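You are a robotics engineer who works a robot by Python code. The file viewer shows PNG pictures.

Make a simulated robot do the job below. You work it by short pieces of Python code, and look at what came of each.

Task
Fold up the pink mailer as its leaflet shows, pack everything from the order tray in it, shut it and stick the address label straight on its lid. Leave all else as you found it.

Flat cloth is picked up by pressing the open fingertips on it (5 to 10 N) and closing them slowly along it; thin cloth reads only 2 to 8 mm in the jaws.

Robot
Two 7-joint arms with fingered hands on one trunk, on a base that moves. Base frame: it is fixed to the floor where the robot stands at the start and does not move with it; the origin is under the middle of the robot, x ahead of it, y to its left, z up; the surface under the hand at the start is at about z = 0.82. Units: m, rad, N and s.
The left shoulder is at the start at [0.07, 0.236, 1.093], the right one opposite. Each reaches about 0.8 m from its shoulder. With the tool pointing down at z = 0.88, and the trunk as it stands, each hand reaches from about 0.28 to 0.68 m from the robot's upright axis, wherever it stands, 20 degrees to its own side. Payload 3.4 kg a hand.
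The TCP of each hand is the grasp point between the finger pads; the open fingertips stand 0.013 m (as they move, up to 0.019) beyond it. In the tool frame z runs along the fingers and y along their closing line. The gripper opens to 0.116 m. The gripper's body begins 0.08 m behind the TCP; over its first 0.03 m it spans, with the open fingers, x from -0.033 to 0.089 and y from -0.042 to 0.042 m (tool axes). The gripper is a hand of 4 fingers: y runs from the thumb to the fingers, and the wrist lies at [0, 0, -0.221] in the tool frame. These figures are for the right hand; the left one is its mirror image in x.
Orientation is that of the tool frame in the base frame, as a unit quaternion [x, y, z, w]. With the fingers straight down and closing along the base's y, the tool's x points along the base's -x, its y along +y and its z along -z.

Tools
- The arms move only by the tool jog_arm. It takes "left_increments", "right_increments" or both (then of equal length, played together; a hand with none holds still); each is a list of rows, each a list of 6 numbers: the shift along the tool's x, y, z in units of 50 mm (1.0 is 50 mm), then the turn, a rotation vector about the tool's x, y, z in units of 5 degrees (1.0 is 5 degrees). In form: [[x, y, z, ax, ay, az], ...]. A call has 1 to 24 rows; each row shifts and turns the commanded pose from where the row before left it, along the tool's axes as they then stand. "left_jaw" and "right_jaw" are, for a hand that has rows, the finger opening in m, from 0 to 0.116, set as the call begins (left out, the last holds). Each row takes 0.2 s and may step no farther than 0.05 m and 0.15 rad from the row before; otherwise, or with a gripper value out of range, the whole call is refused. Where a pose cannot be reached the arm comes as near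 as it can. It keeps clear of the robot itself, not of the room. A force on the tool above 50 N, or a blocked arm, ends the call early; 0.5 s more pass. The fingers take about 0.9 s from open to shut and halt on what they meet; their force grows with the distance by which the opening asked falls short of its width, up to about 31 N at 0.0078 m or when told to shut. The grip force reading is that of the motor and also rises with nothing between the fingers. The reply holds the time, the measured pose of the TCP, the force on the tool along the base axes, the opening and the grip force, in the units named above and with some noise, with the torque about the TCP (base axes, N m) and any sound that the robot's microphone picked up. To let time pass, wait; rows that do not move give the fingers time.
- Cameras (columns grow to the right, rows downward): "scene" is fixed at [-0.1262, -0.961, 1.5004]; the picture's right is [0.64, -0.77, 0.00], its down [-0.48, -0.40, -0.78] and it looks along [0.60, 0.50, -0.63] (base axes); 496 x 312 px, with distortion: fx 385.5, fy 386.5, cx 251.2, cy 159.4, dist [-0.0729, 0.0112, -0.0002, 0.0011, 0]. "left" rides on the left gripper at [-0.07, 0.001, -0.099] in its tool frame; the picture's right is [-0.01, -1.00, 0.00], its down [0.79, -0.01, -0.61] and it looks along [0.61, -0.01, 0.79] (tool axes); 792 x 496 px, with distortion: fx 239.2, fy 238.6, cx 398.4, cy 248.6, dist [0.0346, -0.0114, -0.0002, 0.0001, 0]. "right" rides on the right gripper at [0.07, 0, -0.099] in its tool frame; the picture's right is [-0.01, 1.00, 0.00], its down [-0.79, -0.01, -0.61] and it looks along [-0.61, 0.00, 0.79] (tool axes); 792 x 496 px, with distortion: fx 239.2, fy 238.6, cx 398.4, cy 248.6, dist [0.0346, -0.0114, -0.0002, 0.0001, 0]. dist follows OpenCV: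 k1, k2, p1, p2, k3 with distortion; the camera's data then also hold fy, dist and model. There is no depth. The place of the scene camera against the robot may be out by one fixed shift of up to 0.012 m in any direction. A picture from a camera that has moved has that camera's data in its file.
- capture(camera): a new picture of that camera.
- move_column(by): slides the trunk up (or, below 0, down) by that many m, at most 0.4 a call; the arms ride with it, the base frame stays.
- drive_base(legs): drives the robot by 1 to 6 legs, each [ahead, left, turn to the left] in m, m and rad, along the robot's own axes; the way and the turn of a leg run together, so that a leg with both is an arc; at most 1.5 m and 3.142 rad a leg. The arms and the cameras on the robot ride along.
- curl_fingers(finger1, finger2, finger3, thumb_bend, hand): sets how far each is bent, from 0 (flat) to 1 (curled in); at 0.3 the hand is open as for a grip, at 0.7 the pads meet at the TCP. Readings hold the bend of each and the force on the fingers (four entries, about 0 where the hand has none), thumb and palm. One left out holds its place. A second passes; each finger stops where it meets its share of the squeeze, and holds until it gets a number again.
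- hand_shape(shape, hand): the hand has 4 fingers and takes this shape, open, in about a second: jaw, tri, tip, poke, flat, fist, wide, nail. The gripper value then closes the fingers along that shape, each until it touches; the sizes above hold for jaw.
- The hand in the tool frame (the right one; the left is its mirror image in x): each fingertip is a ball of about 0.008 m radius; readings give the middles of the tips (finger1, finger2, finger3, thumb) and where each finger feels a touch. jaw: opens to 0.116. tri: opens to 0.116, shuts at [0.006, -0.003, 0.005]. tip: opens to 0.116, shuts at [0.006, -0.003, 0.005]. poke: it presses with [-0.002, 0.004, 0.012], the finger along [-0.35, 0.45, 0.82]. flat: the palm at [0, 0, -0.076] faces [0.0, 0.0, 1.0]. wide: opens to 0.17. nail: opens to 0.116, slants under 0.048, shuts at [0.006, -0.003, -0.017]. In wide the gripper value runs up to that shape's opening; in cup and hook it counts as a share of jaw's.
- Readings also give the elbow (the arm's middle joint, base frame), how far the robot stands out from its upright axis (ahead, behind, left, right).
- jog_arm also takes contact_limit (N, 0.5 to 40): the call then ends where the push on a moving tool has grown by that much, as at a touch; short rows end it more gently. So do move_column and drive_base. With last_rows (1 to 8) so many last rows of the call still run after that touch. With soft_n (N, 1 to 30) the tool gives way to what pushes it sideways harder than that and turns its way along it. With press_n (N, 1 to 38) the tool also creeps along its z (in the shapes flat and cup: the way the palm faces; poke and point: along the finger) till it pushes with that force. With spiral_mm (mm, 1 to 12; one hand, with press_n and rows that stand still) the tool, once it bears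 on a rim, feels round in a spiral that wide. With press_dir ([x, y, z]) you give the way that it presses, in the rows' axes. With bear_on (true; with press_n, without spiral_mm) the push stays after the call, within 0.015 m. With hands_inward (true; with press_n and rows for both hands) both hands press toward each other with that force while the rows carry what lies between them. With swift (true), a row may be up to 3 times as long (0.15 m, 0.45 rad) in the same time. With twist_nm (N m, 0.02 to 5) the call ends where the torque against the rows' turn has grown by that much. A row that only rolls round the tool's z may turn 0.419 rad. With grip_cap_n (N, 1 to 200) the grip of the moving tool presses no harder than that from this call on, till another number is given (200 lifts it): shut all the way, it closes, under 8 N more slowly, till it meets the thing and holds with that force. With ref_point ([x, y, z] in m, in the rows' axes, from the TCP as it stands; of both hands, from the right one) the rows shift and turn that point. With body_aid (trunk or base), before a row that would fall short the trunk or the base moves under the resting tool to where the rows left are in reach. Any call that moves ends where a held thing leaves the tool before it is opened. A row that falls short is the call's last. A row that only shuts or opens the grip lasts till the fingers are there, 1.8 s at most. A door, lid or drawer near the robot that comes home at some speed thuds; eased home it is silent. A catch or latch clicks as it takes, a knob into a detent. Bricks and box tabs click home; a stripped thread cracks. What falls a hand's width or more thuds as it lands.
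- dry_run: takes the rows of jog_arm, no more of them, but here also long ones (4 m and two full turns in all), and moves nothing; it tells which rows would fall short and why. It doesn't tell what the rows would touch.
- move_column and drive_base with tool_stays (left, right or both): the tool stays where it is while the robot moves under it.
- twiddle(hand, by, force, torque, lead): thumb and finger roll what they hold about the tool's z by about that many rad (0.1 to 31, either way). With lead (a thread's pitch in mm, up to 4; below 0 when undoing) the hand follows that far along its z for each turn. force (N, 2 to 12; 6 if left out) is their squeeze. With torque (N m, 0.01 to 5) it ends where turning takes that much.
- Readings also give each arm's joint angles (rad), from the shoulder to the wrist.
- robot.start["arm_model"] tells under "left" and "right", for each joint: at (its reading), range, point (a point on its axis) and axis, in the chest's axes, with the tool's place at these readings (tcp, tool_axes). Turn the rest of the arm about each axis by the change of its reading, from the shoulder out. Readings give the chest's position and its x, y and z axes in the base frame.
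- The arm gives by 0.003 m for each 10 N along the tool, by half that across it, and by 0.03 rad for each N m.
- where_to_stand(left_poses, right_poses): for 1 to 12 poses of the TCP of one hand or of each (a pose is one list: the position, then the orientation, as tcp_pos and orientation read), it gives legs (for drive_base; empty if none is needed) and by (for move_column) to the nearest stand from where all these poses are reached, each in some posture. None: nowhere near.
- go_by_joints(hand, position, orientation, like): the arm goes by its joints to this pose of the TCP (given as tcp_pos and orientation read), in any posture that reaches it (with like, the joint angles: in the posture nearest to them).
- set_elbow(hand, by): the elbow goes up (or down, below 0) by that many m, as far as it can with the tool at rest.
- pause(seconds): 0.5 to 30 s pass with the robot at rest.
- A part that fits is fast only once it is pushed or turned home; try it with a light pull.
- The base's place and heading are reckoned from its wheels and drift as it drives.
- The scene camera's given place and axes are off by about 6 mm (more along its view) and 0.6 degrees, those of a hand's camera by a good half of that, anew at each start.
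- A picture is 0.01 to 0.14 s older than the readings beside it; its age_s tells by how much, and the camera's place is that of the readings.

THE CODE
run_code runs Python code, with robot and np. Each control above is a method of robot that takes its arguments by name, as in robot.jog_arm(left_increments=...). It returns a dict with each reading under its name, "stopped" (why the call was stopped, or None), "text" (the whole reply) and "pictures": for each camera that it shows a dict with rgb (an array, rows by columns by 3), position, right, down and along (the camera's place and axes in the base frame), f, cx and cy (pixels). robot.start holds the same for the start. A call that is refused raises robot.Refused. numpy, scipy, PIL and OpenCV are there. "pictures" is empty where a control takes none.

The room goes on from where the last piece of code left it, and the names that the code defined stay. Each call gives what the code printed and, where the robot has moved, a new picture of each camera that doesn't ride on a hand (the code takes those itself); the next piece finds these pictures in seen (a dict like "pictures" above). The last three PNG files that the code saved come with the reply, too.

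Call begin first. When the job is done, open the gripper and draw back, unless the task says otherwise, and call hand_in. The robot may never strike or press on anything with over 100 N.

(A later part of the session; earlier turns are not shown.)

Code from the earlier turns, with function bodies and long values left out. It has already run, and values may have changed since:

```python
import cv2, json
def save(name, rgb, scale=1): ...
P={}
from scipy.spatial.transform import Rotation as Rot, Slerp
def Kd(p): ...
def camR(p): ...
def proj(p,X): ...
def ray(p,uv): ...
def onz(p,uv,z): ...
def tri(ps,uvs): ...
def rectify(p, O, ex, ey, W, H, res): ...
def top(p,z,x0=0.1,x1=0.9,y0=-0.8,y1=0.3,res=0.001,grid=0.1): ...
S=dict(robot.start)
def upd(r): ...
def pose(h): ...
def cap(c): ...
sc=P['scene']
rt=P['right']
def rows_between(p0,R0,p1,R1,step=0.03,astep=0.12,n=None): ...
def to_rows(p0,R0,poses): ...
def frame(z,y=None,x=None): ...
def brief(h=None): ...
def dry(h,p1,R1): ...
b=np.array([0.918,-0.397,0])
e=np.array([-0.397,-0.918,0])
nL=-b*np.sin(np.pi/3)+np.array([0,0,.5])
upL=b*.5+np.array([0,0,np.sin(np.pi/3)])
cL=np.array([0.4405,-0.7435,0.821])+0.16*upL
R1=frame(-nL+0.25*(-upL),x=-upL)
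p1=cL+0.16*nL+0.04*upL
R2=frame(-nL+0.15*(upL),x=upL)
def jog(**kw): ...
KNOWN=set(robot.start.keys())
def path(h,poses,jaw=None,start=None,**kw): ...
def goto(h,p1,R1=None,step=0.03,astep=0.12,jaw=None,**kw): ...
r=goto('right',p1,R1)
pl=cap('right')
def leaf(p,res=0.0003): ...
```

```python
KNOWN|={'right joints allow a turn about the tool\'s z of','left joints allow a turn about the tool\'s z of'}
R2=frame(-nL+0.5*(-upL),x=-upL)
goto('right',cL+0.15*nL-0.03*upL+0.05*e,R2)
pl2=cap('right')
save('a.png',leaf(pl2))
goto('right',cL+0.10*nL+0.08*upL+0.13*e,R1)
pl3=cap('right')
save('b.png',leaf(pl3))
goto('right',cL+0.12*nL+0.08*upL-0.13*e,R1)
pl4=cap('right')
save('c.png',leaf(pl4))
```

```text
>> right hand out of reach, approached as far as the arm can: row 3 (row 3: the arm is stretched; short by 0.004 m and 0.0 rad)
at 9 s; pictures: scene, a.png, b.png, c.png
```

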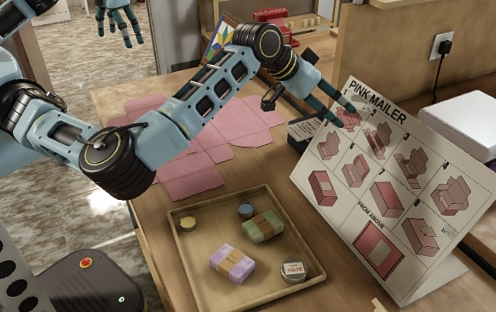

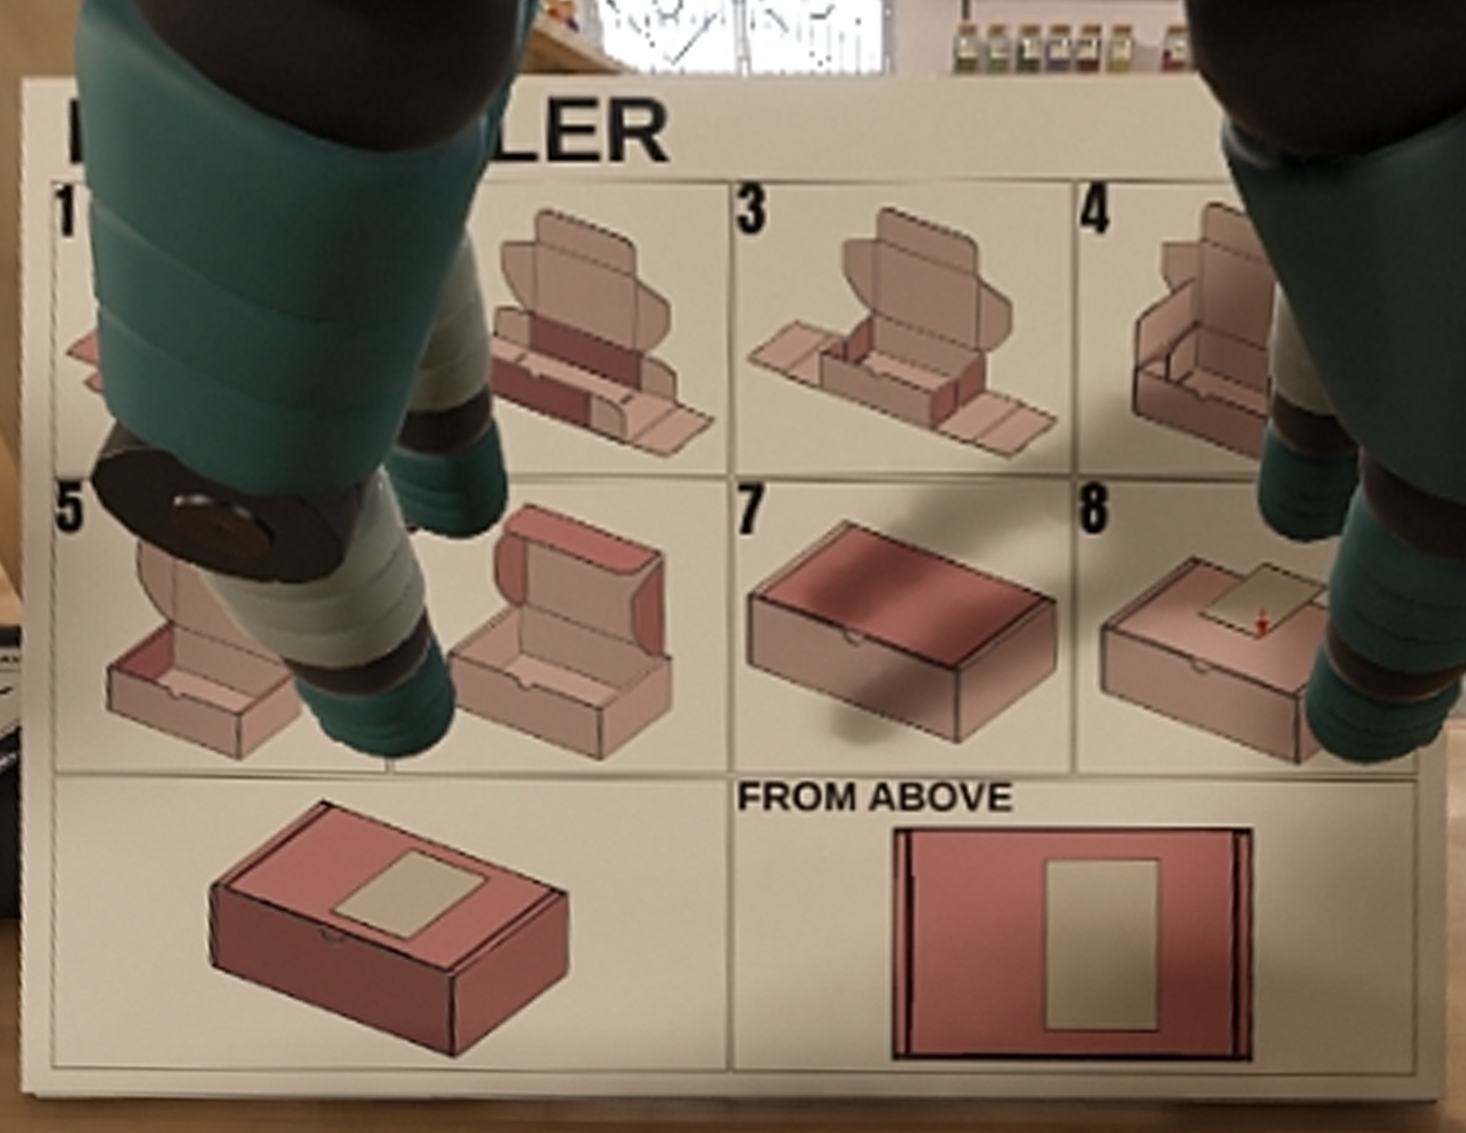

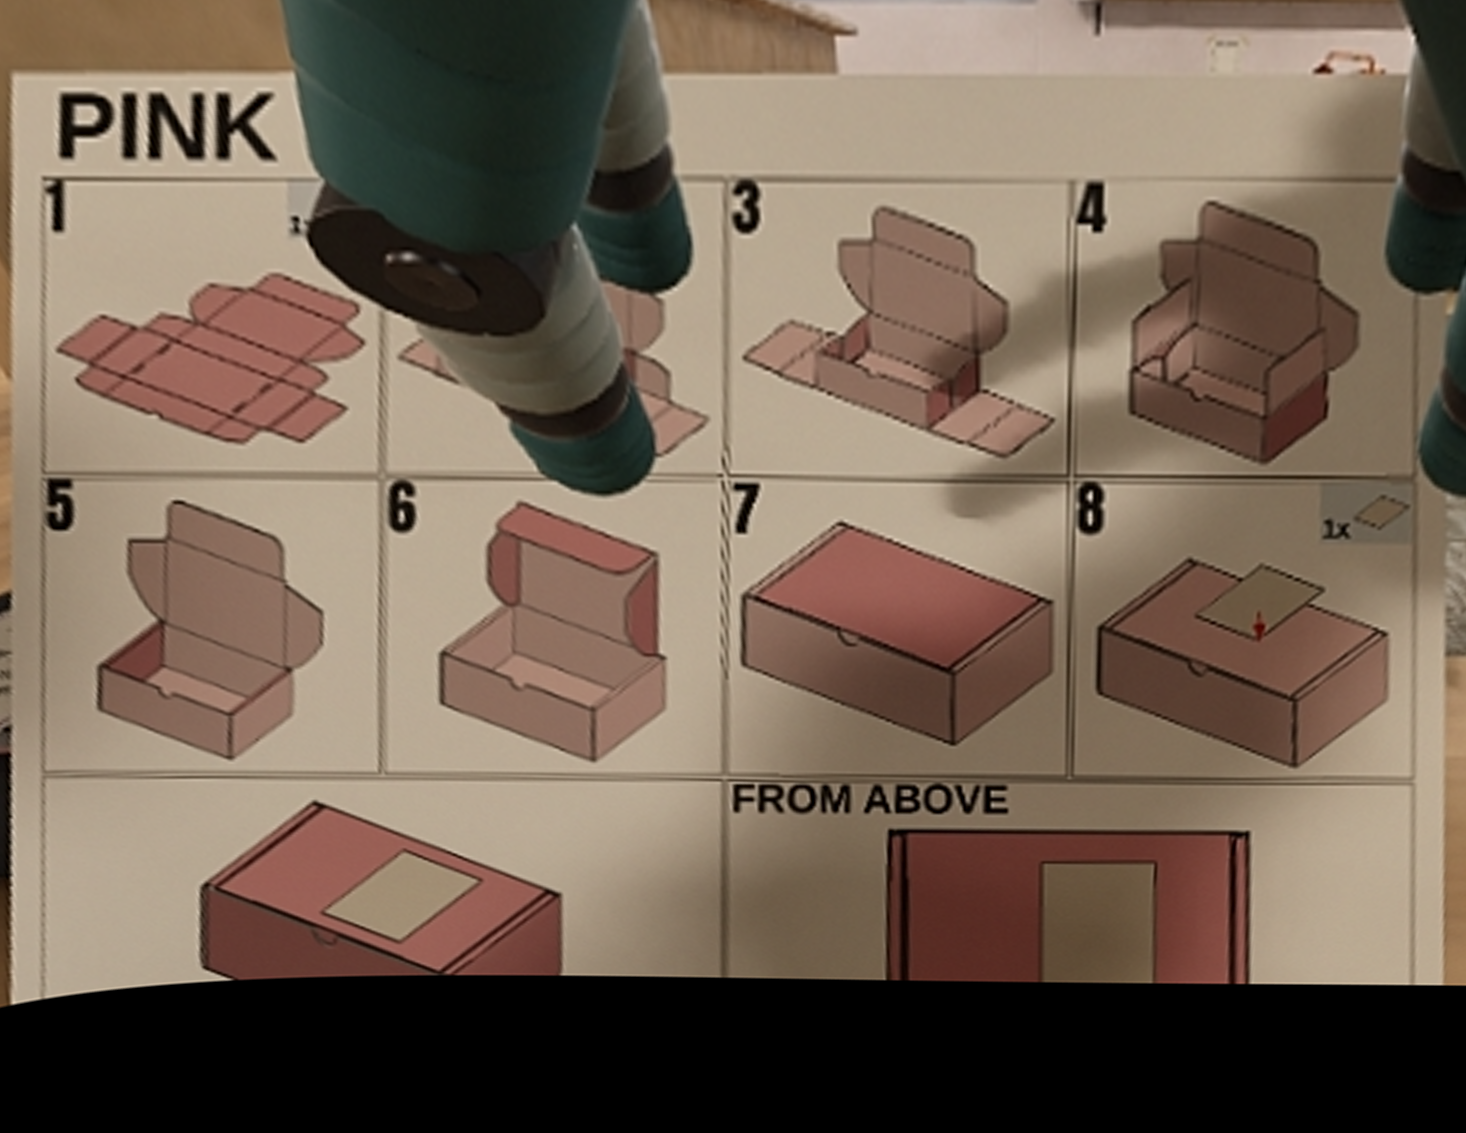

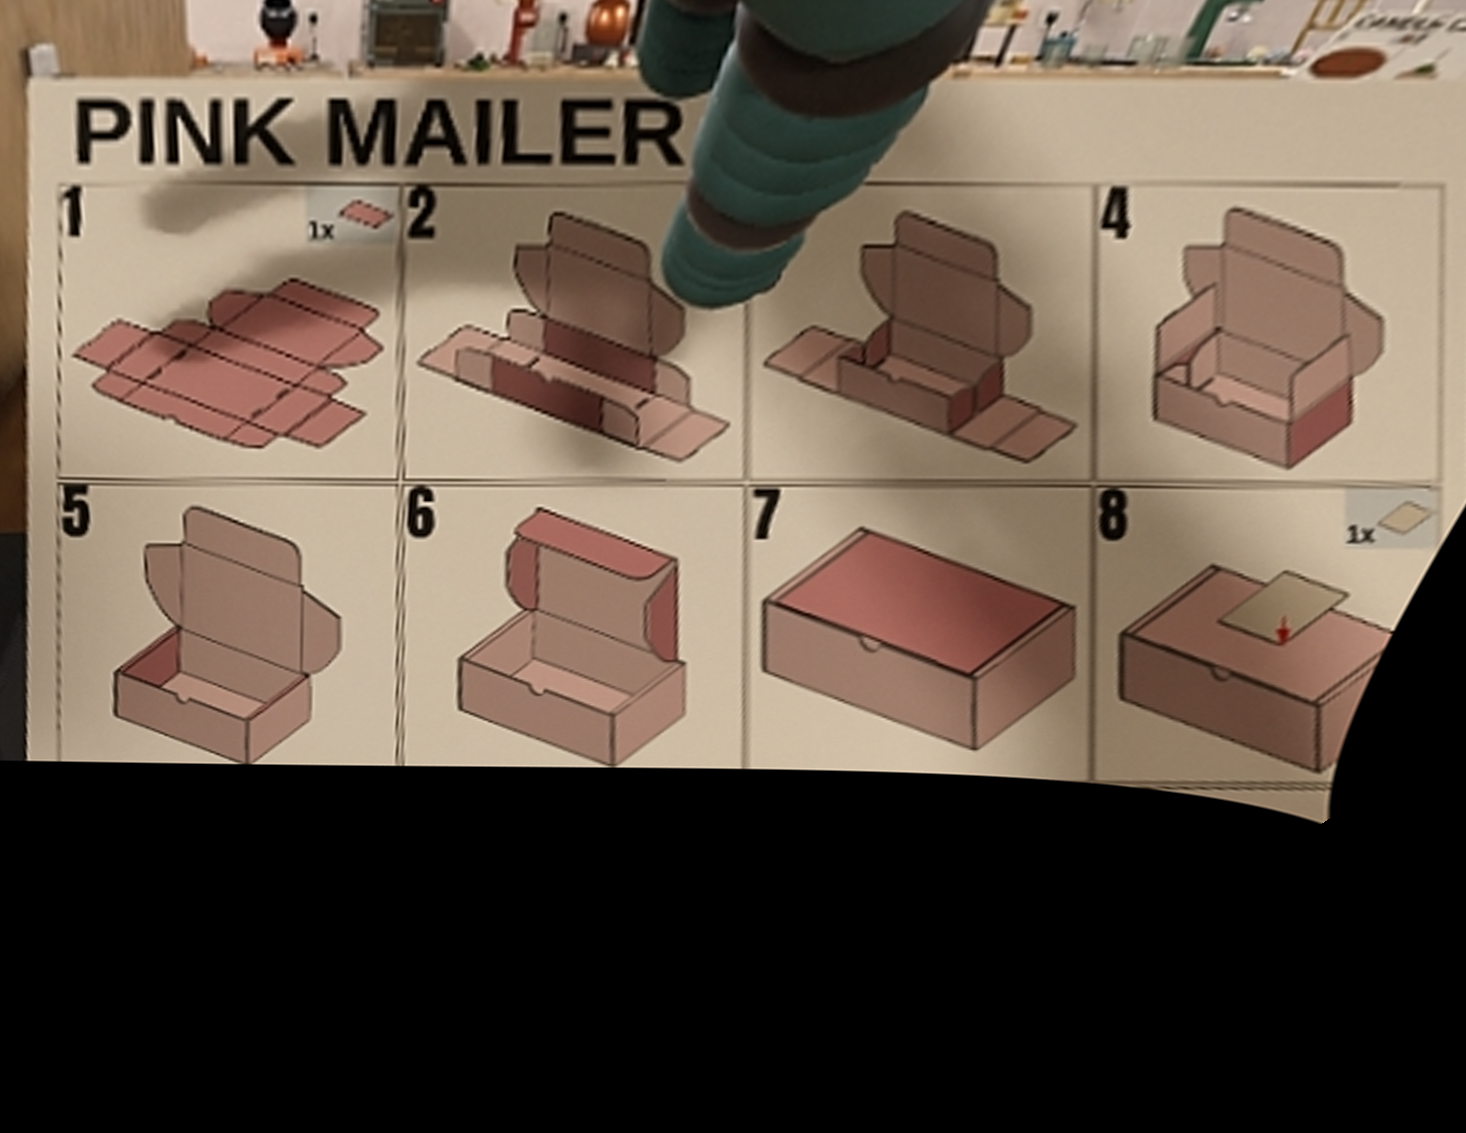

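```python
RD=Rot.from_quat([0,1,0,0])
def Rz(d): return Rot.from_euler('z',d,degrees=True)
goto('right',[0.56,-0.42,1.10],Rz(-21)*RD)
pa=cap('right'); save('a.png',pa['rgb'][::-1,::-1],2)
goto('right',[0.42,-0.30,1.10],RD)
for sh in ['nail','poke','flat','fist','tip','tri','wide','jaw']:
    r=upd(robot.hand_shape(shape=sh,hand='right'))
    print(sh,S['right_bend'],S['right_fingertips'],S['right_grip_width'])
    P[sh]=cap('left')['rgb'], cap('right')['rgb'], cap('scene')['rgb']
ims=[P[s][1] for s in ['nail','poke','flat','fist','tip','wide']]
save('b.png',np.vstack([np.hstack(ims[0:2]),np.hstack(ims[2:4]),np.hstack(ims[4:6])]))
ims=[cv2.resize(P[s][2][0:130,130:300],None,fx=3,fy=3,interpolation=cv2.INTER_CUBIC) for s in ['nail','poke','flat','fist','tip','wide']]
save('c.png',np.vstack([np.hstack(ims[0:3]),np.hstack(ims[3:6])]))
```

```text
nail [0.3, 0.3, 0.3, 0.3] [[0.0192, 0.067, 0.0049], [-0.0191, 0.0649, 0.0051], [-0.019, -0.0661, 0.0054], [0.0193, -0.0663, 0.0047]] 0.1159
poke [0.73, 0.73, 0.73, 0.21] [[0.019, 0.012, -0.017], [-0.0195, 0.0117, -0.0202], [-0.019, -0.0108, -0.0196], [0.0016, 0.002, 0.0059]] 0.0002
flat [0.57, 0.64, 0.64, 0.0] [[0.0191, 0.0209, 0.0154], [-0.0189, 0.0108, 0.0132], [-0.0188, -0.0117, 0.0129], [0.0095, 0.0191, 0.0025]] 0.0002
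fist [0.8, 0.7, 0.69, 0.7] [[0.0194, -0.0153, 0.0009], [-0.02, 0.0047, 0.0096], [-0.0193, -0.004, 0.0112], [0.0089, -0.0022, 0.0062]] 0.0002
tip [0.4, 0.37, 0.4, 0.31] [[0.0194, 0.0506, 0.0094], [-0.0189, 0.0546, 0.0093], [-0.0187, -0.0513, 0.0091], [0.0163, -0.0601, 0.007]] 0.1147
tri [0.3, 0.3, 0.3, 0.25] [[0.019, 0.0666, 0.0052], [-0.0192, 0.0656, 0.0053], [-0.0189, -0.0657, 0.0046], [0.0183, -0.0654, 0.0051]] 0.116
wide [0.0, 0.0, 0.0, 0.0] [[0.0186, 0.0929, -0.012], [-0.019, 0.0935, -0.0129], [-0.0185, -0.0938, -0.0135], [0.0177, -0.0948, -0.0126]] 0.17
jaw [0.29, 0.29, 0.29, 0.29] [[0.019, 0.0669, 0.0034], [-0.0178, 0.0669, 0.0043], [-0.0195, -0.0676, 0.0035], [0.0184, -0.067, 0.0042]] 0.1158
at 21 s; pictures: scene, a.png, b.png, c.png
```

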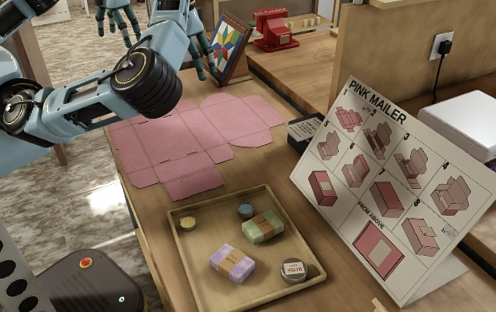

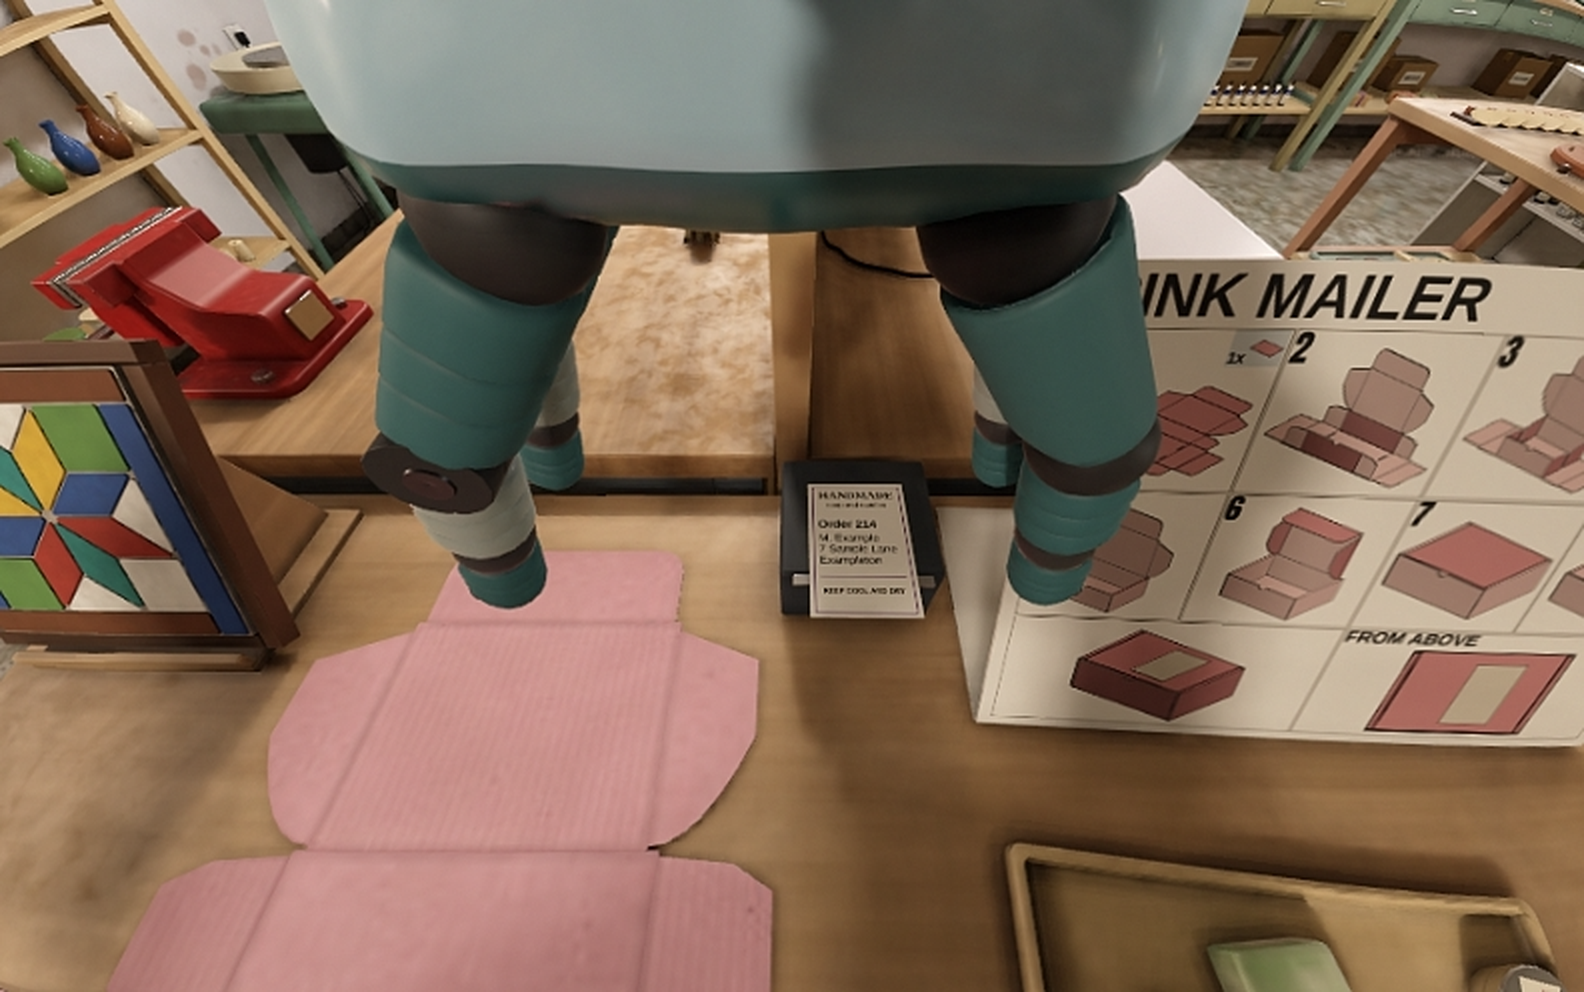

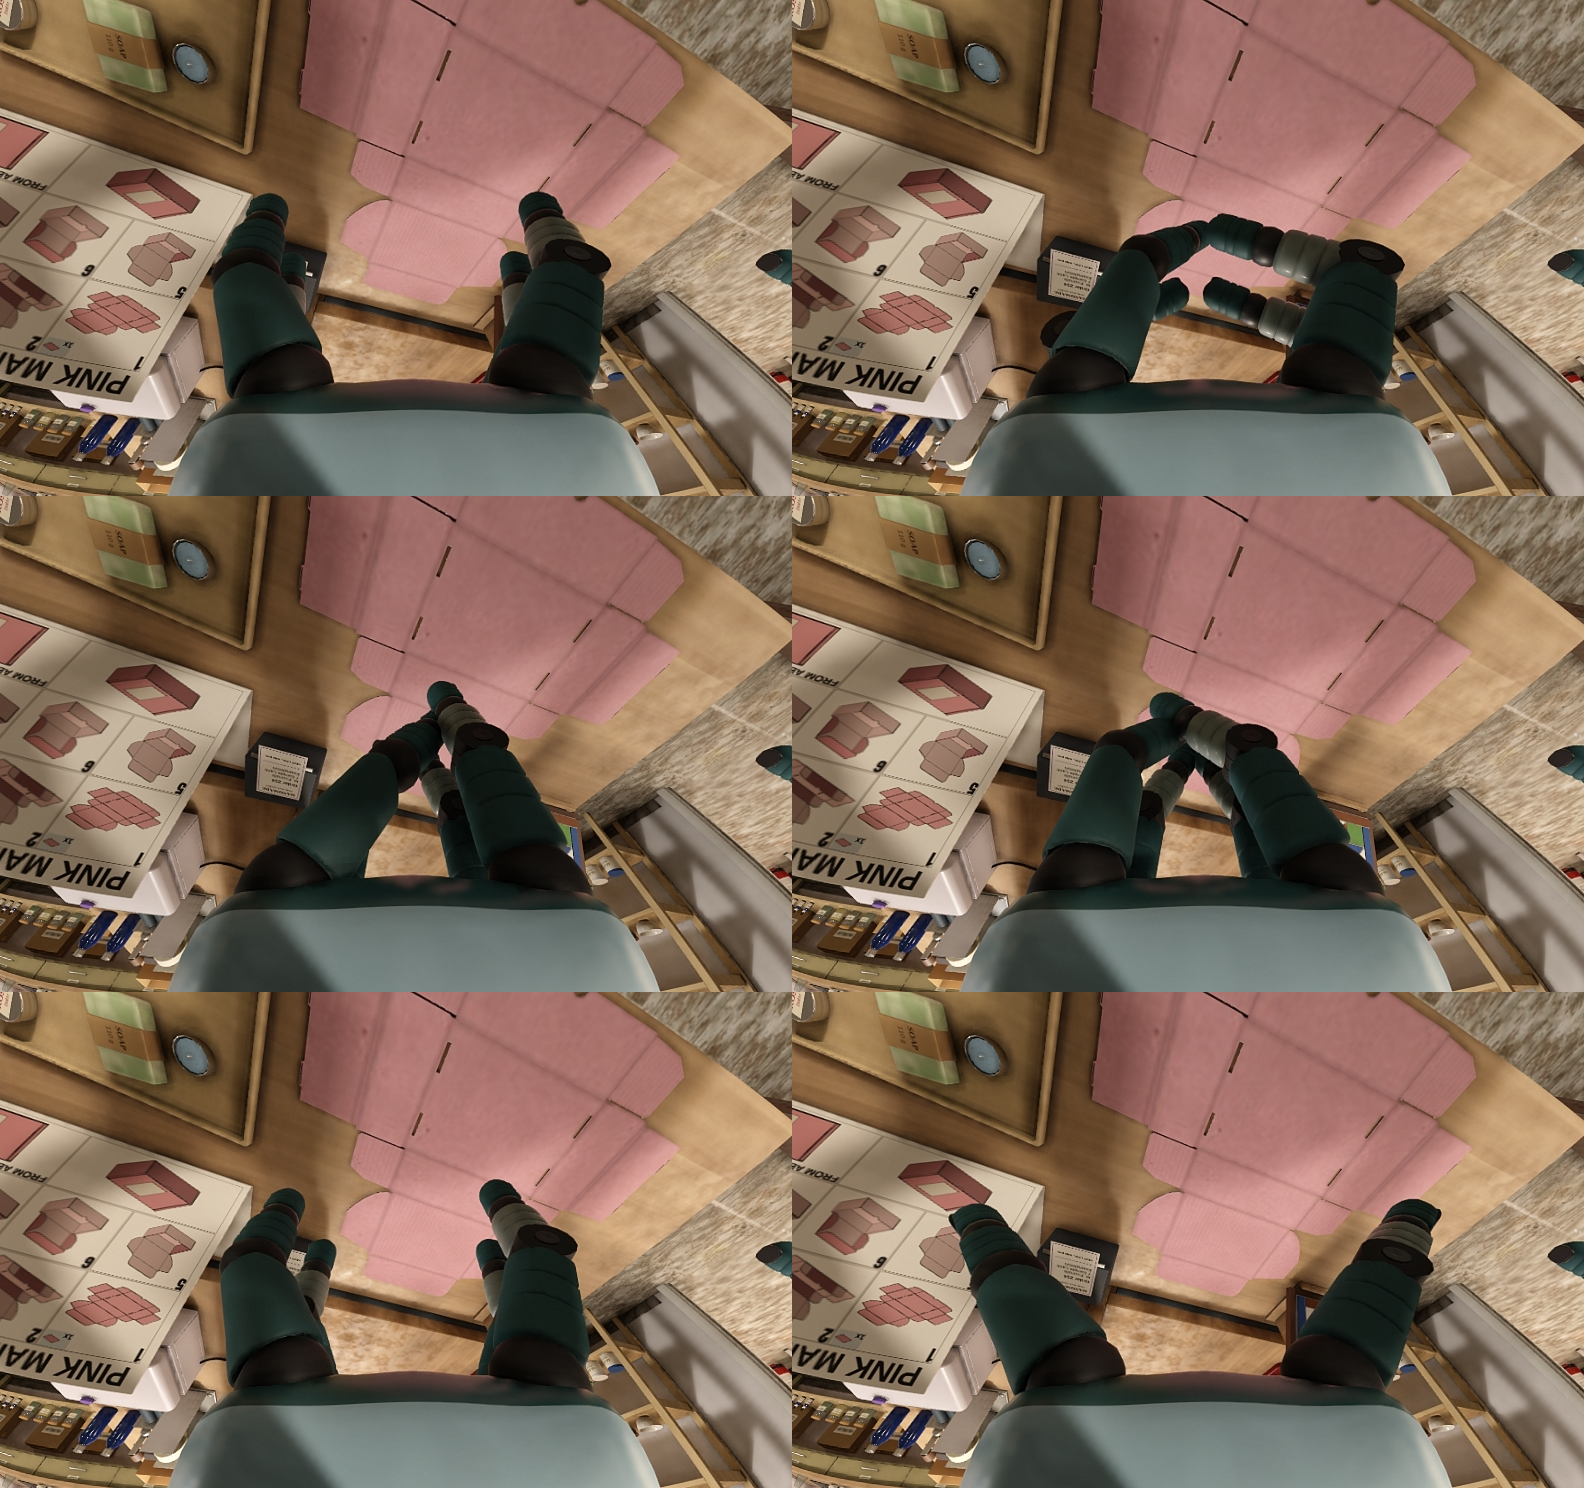

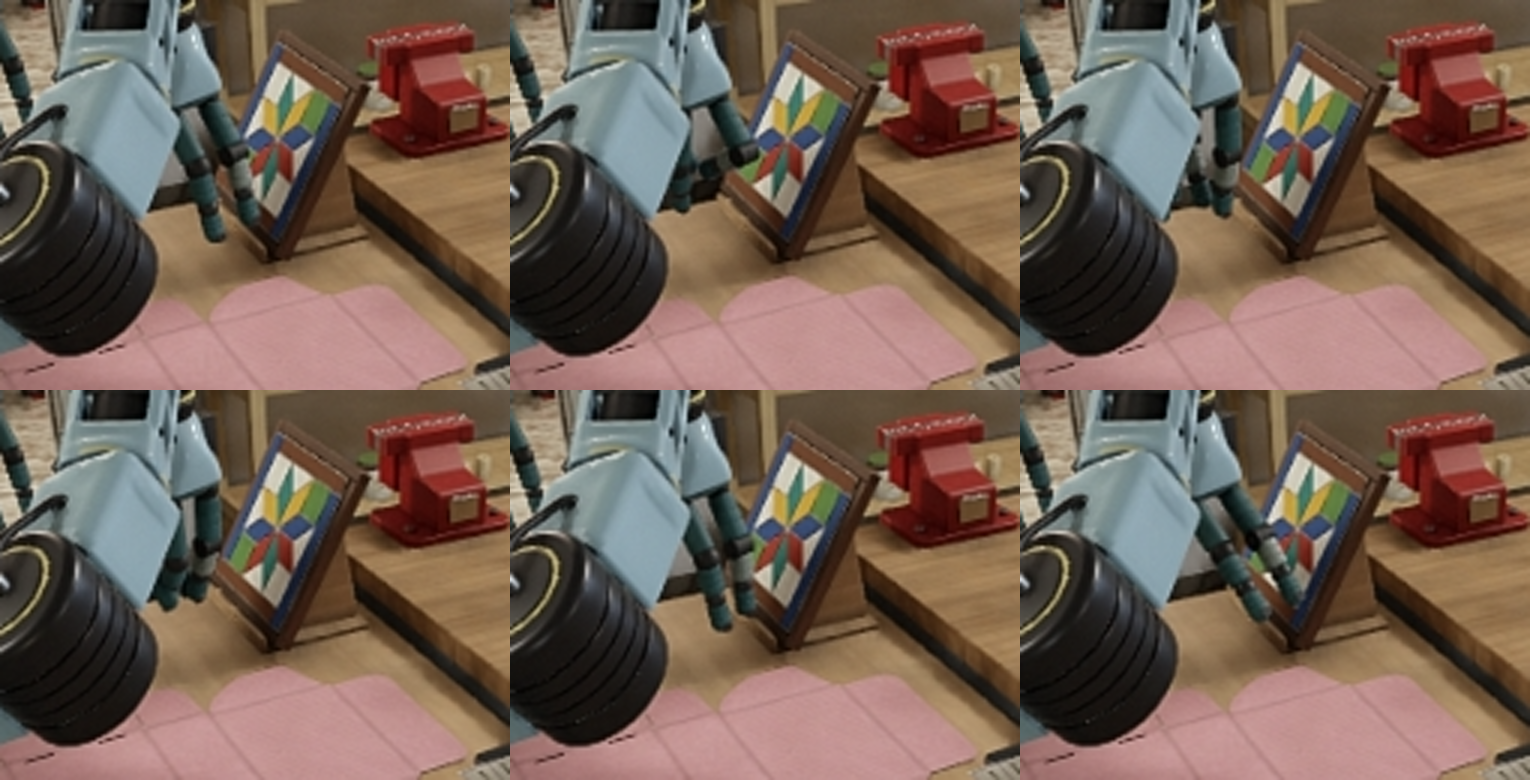

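```python
r=upd(robot.drive_base(legs=[[0,0,np.deg2rad(-21)]])); print(r['text'])
pL=cap('left');pR=cap('right')
save('a.png',top(pL,0.82)); save('b.png',top(pR,0.82))
```

```text
clock: 23.1
left_tcp_pos: [0.3706, -0.1784, 1.1117]
left_orientation: [0.181, 0.983, 0.001, -0.001]
left_ft_force: [-0.4, -0.3, 0.6]
left_moment: [0.0, 0.01, 0.01]
left_grip_width: 0.1158
left_grip_force: 0.0
left_shape: jaw
left_bend: [0.3, 0.3, 0.3, 0.3]
left_finger forces: [0.0, 0.0, 0.0, 0.1, 0.1, 0.0]
left_fingertips: [[-0.0186, 0.0658, 0.0048], [0.0194, 0.0669, 0.0051], [0.0193, -0.0664, 0.0055], [-0.019, -0.0653, 0.0044]]
left_joint angles: [1.929, 0.061, -1.22, 1.299, -1.299, 2.009, -0.209]
left_elbow: [0.3821, 0.0941, 1.2004]
right_tcp_pos: [0.287, -0.43, 1.1008]
right_orientation: [0.182, 0.983, -0.002, -0.003]
right_ft_force: [0.7, 0.4, 0.3]
right_moment: [-0.02, 0.0, -0.02]
right_grip_width: 0.1157
right_grip_force: 0.0
right_shape: jaw
right_bend: [0.29, 0.3, 0.29, 0.29]
right_finger forces: [0.1, 0.0, 0.0, 0.1, 0.1, 0.1]
right_fingertips: [[0.019, 0.0669, 0.0034], [-0.0193, 0.0655, 0.0056], [-0.0195, -0.0676, 0.0035], [0.0184, -0.067, 0.0042]]
right_joint angles: [2.29, 1.052, -1.74, 1.717, -1.141, 1.97, 2.293]
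right_elbow: [0.0157, -0.4969, 1.1976]
trunk travel left (down, up): [-0.6, 0.34]
robot x, y, heading: [-0.0019, -0.0004, -0.365]
stands out: [0.506, 0.263, 0.299, 0.528]
chest position: [0.0018, -0.0023, 1.0923]
chest axes: [[0.9341, -0.357, -0.0029], [0.3571, 0.9341, 0.0007], [0.0025, -0.0017, 1.0]]
at 23 s; pictures: scene, a.png, b.png
```

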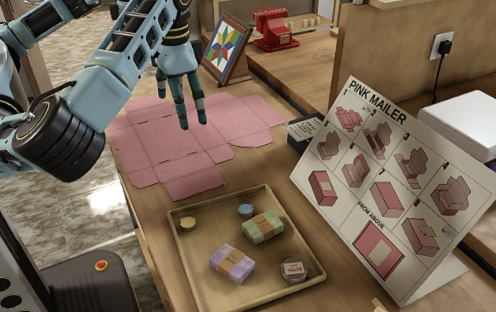

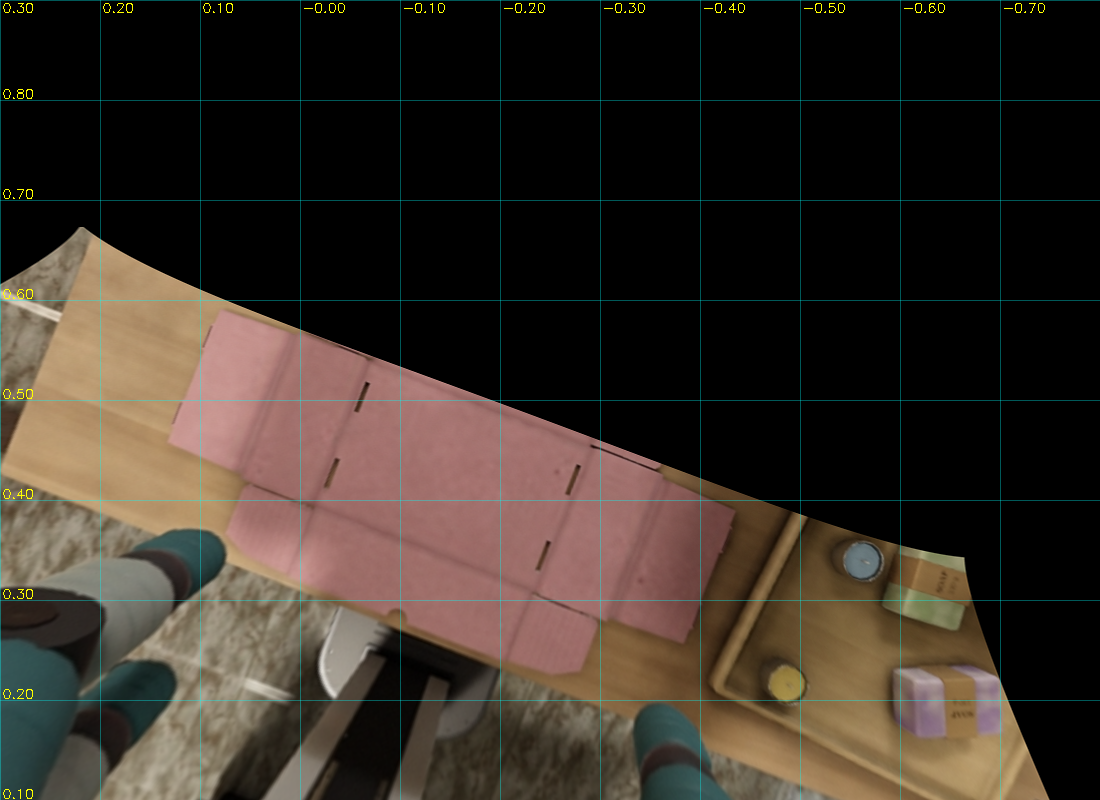

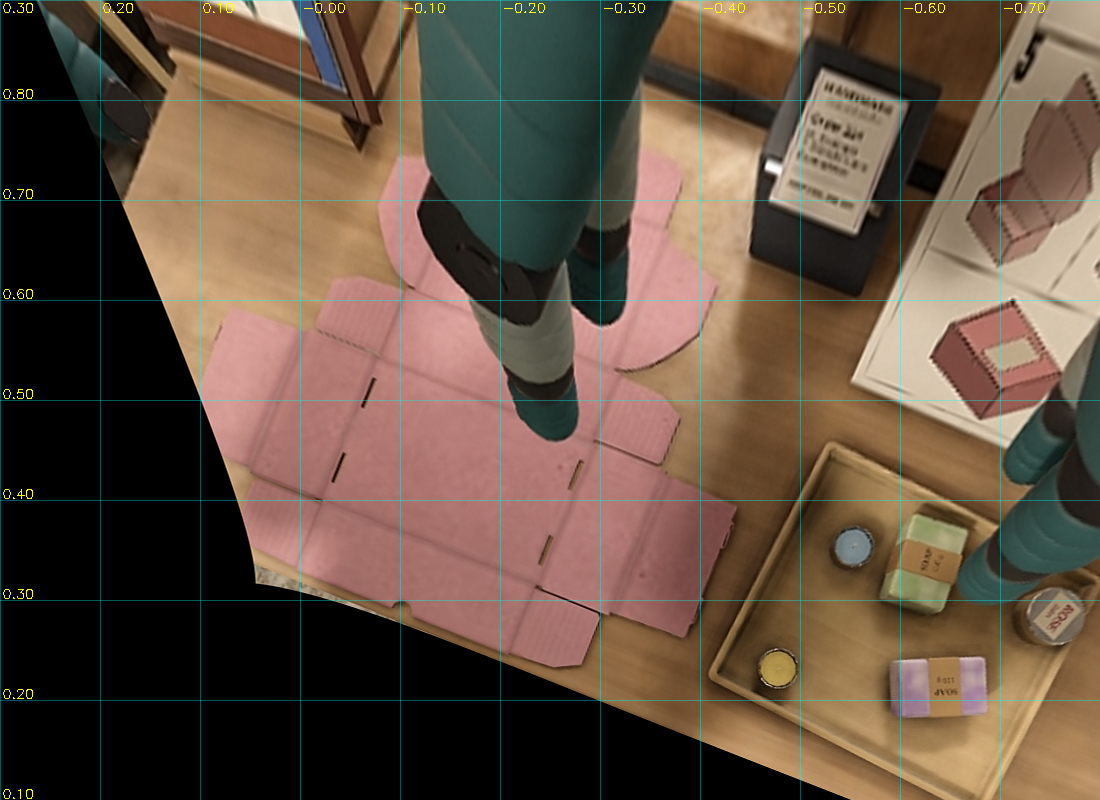

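```python
RW=Rz(21)   # base -> work frame
RWi=RW.inv()
def pose(h):
    return RW.apply(S[h+'_tcp_pos']), RW*Rot.from_quat(S[h+'_orientation'])
def force(h): return RW.apply(S[h+'_ft_force'])
CAL={'left':np.zeros(6),'right':np.zeros(6),'scene':np.zeros(6)}
def fixcam(p,cal=None):
    cal=CAL[p['cam']] if cal is None else cal
    q=dict(p); M=p['M0']
    q['position']=p['pos0']+cal[:3]@M
    M2=Rot.from_rotvec(cal[3:]).as_matrix()@M
    q['right'],q['down'],q['along']=M2
    return q
def toW(p,c):
    q=dict(p); q['cam']=c; q['pos0']=RW.apply(p['position']); q['M0']=RW.apply(camR(p))
    if c!='scene': q['tool']=pose(c)
    return fixcam(q)
def cap(c):
    return toW(robot.capture(camera=c)['pictures'][c],c)
def tips(h):
    p,R=pose(h); return p+R.apply(np.array(S[h+'_fingertips']))
def brief(h=None):
    for k in ([h] if h else ['left','right']):
        p,R=pose(k);M=R.as_matrix()
        print(k,'p',p,'z',M[:,2].round(2),'y',M[:,1].round(2),'F',force(k).round(1),'w',S[k+'_grip_width'],'ff',S[k+'_finger forces'],'J',np.round(S[k+'_joint angles'],2),'elb',RW.apply(S[k+'_elbow']).round(2))
def gj(h,p,R,like=None):
    kw=dict(hand=h,position=[float(x) for x in RWi.apply(p)],orientation=[float(x) for x in (RWi*R).as_quat()])
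    if like is not None: kw['like']=[float(x) for x in like]
    r=upd(robot.go_by_joints(**kw))
    if r['stopped']: print('STOPPED',r['stopped'])
    return r
r=upd(robot.move_column(by=0.10)); brief()
views={'left':[],'right':[]}
goto('left',[0.42,0.16,1.08],RD)
views['left'].append(cap('left'))
goto('right',[0.45,-0.22,1.08],RD)
views['right'].append(cap('right'))
brief()
save('a.png',top(views['left'][0],0.82,0.25,0.95,-0.5,0.5,0.0007)); save('b.png',top(views['right'][0],0.82,0.25,0.95,-0.5,0.5,0.0007))
```

```text
left p [ 0.4112 -0.0354  1.2101] z [-0.  0. -1.] y [-0.  1.  0.] F [0.2 0.2 0.7] w 0.1158 ff [0.0, 0.0, 0.0, 0.1, 0.0, 0.1] J [ 1.93  0.06 -1.22  1.3  -1.3   2.01 -0.21] elb [0.32 0.23 1.3 ]
right p [ 0.4193 -0.2986  1.1994] z [-0.01 -0.01 -1.  ] y [-0.    1.   -0.01] F [ 0.6 -0.3 -0.8] w 0.1157 ff [0.0, 0.1, 0.0, 0.0, 0.0, 0.0] J [ 2.29  1.05 -1.74  1.72 -1.14  1.97  2.29] elb [ 0.19 -0.46  1.29]
left p [0.4179 0.163  1.0821] z [-0.  0. -1.] y [-0.  1.  0.] F [ 0.3 -0.1 -0.6] w 0.1158 ff [0.0, 0.0, 0.0, 0.0, 0.0, 0.0] J [ 1.87  0.84 -1.55  1.96 -1.3   1.72 -0.44] elb [0.26 0.42 1.25]
right p [ 0.4505 -0.2189  1.0795] z [-0.  0. -1.] y [0. 1. 0.] F [ 0.7  0.3 -0.8] w 0.1157 ff [0.0, 0.1, 0.0, 0.0, 0.0, 0.0] J [ 2.08  0.93 -1.84  1.85 -1.24  1.63  2.46] elb [ 0.24 -0.44  1.28]
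at 30 s; pictures: scene, a.png, b.png
```

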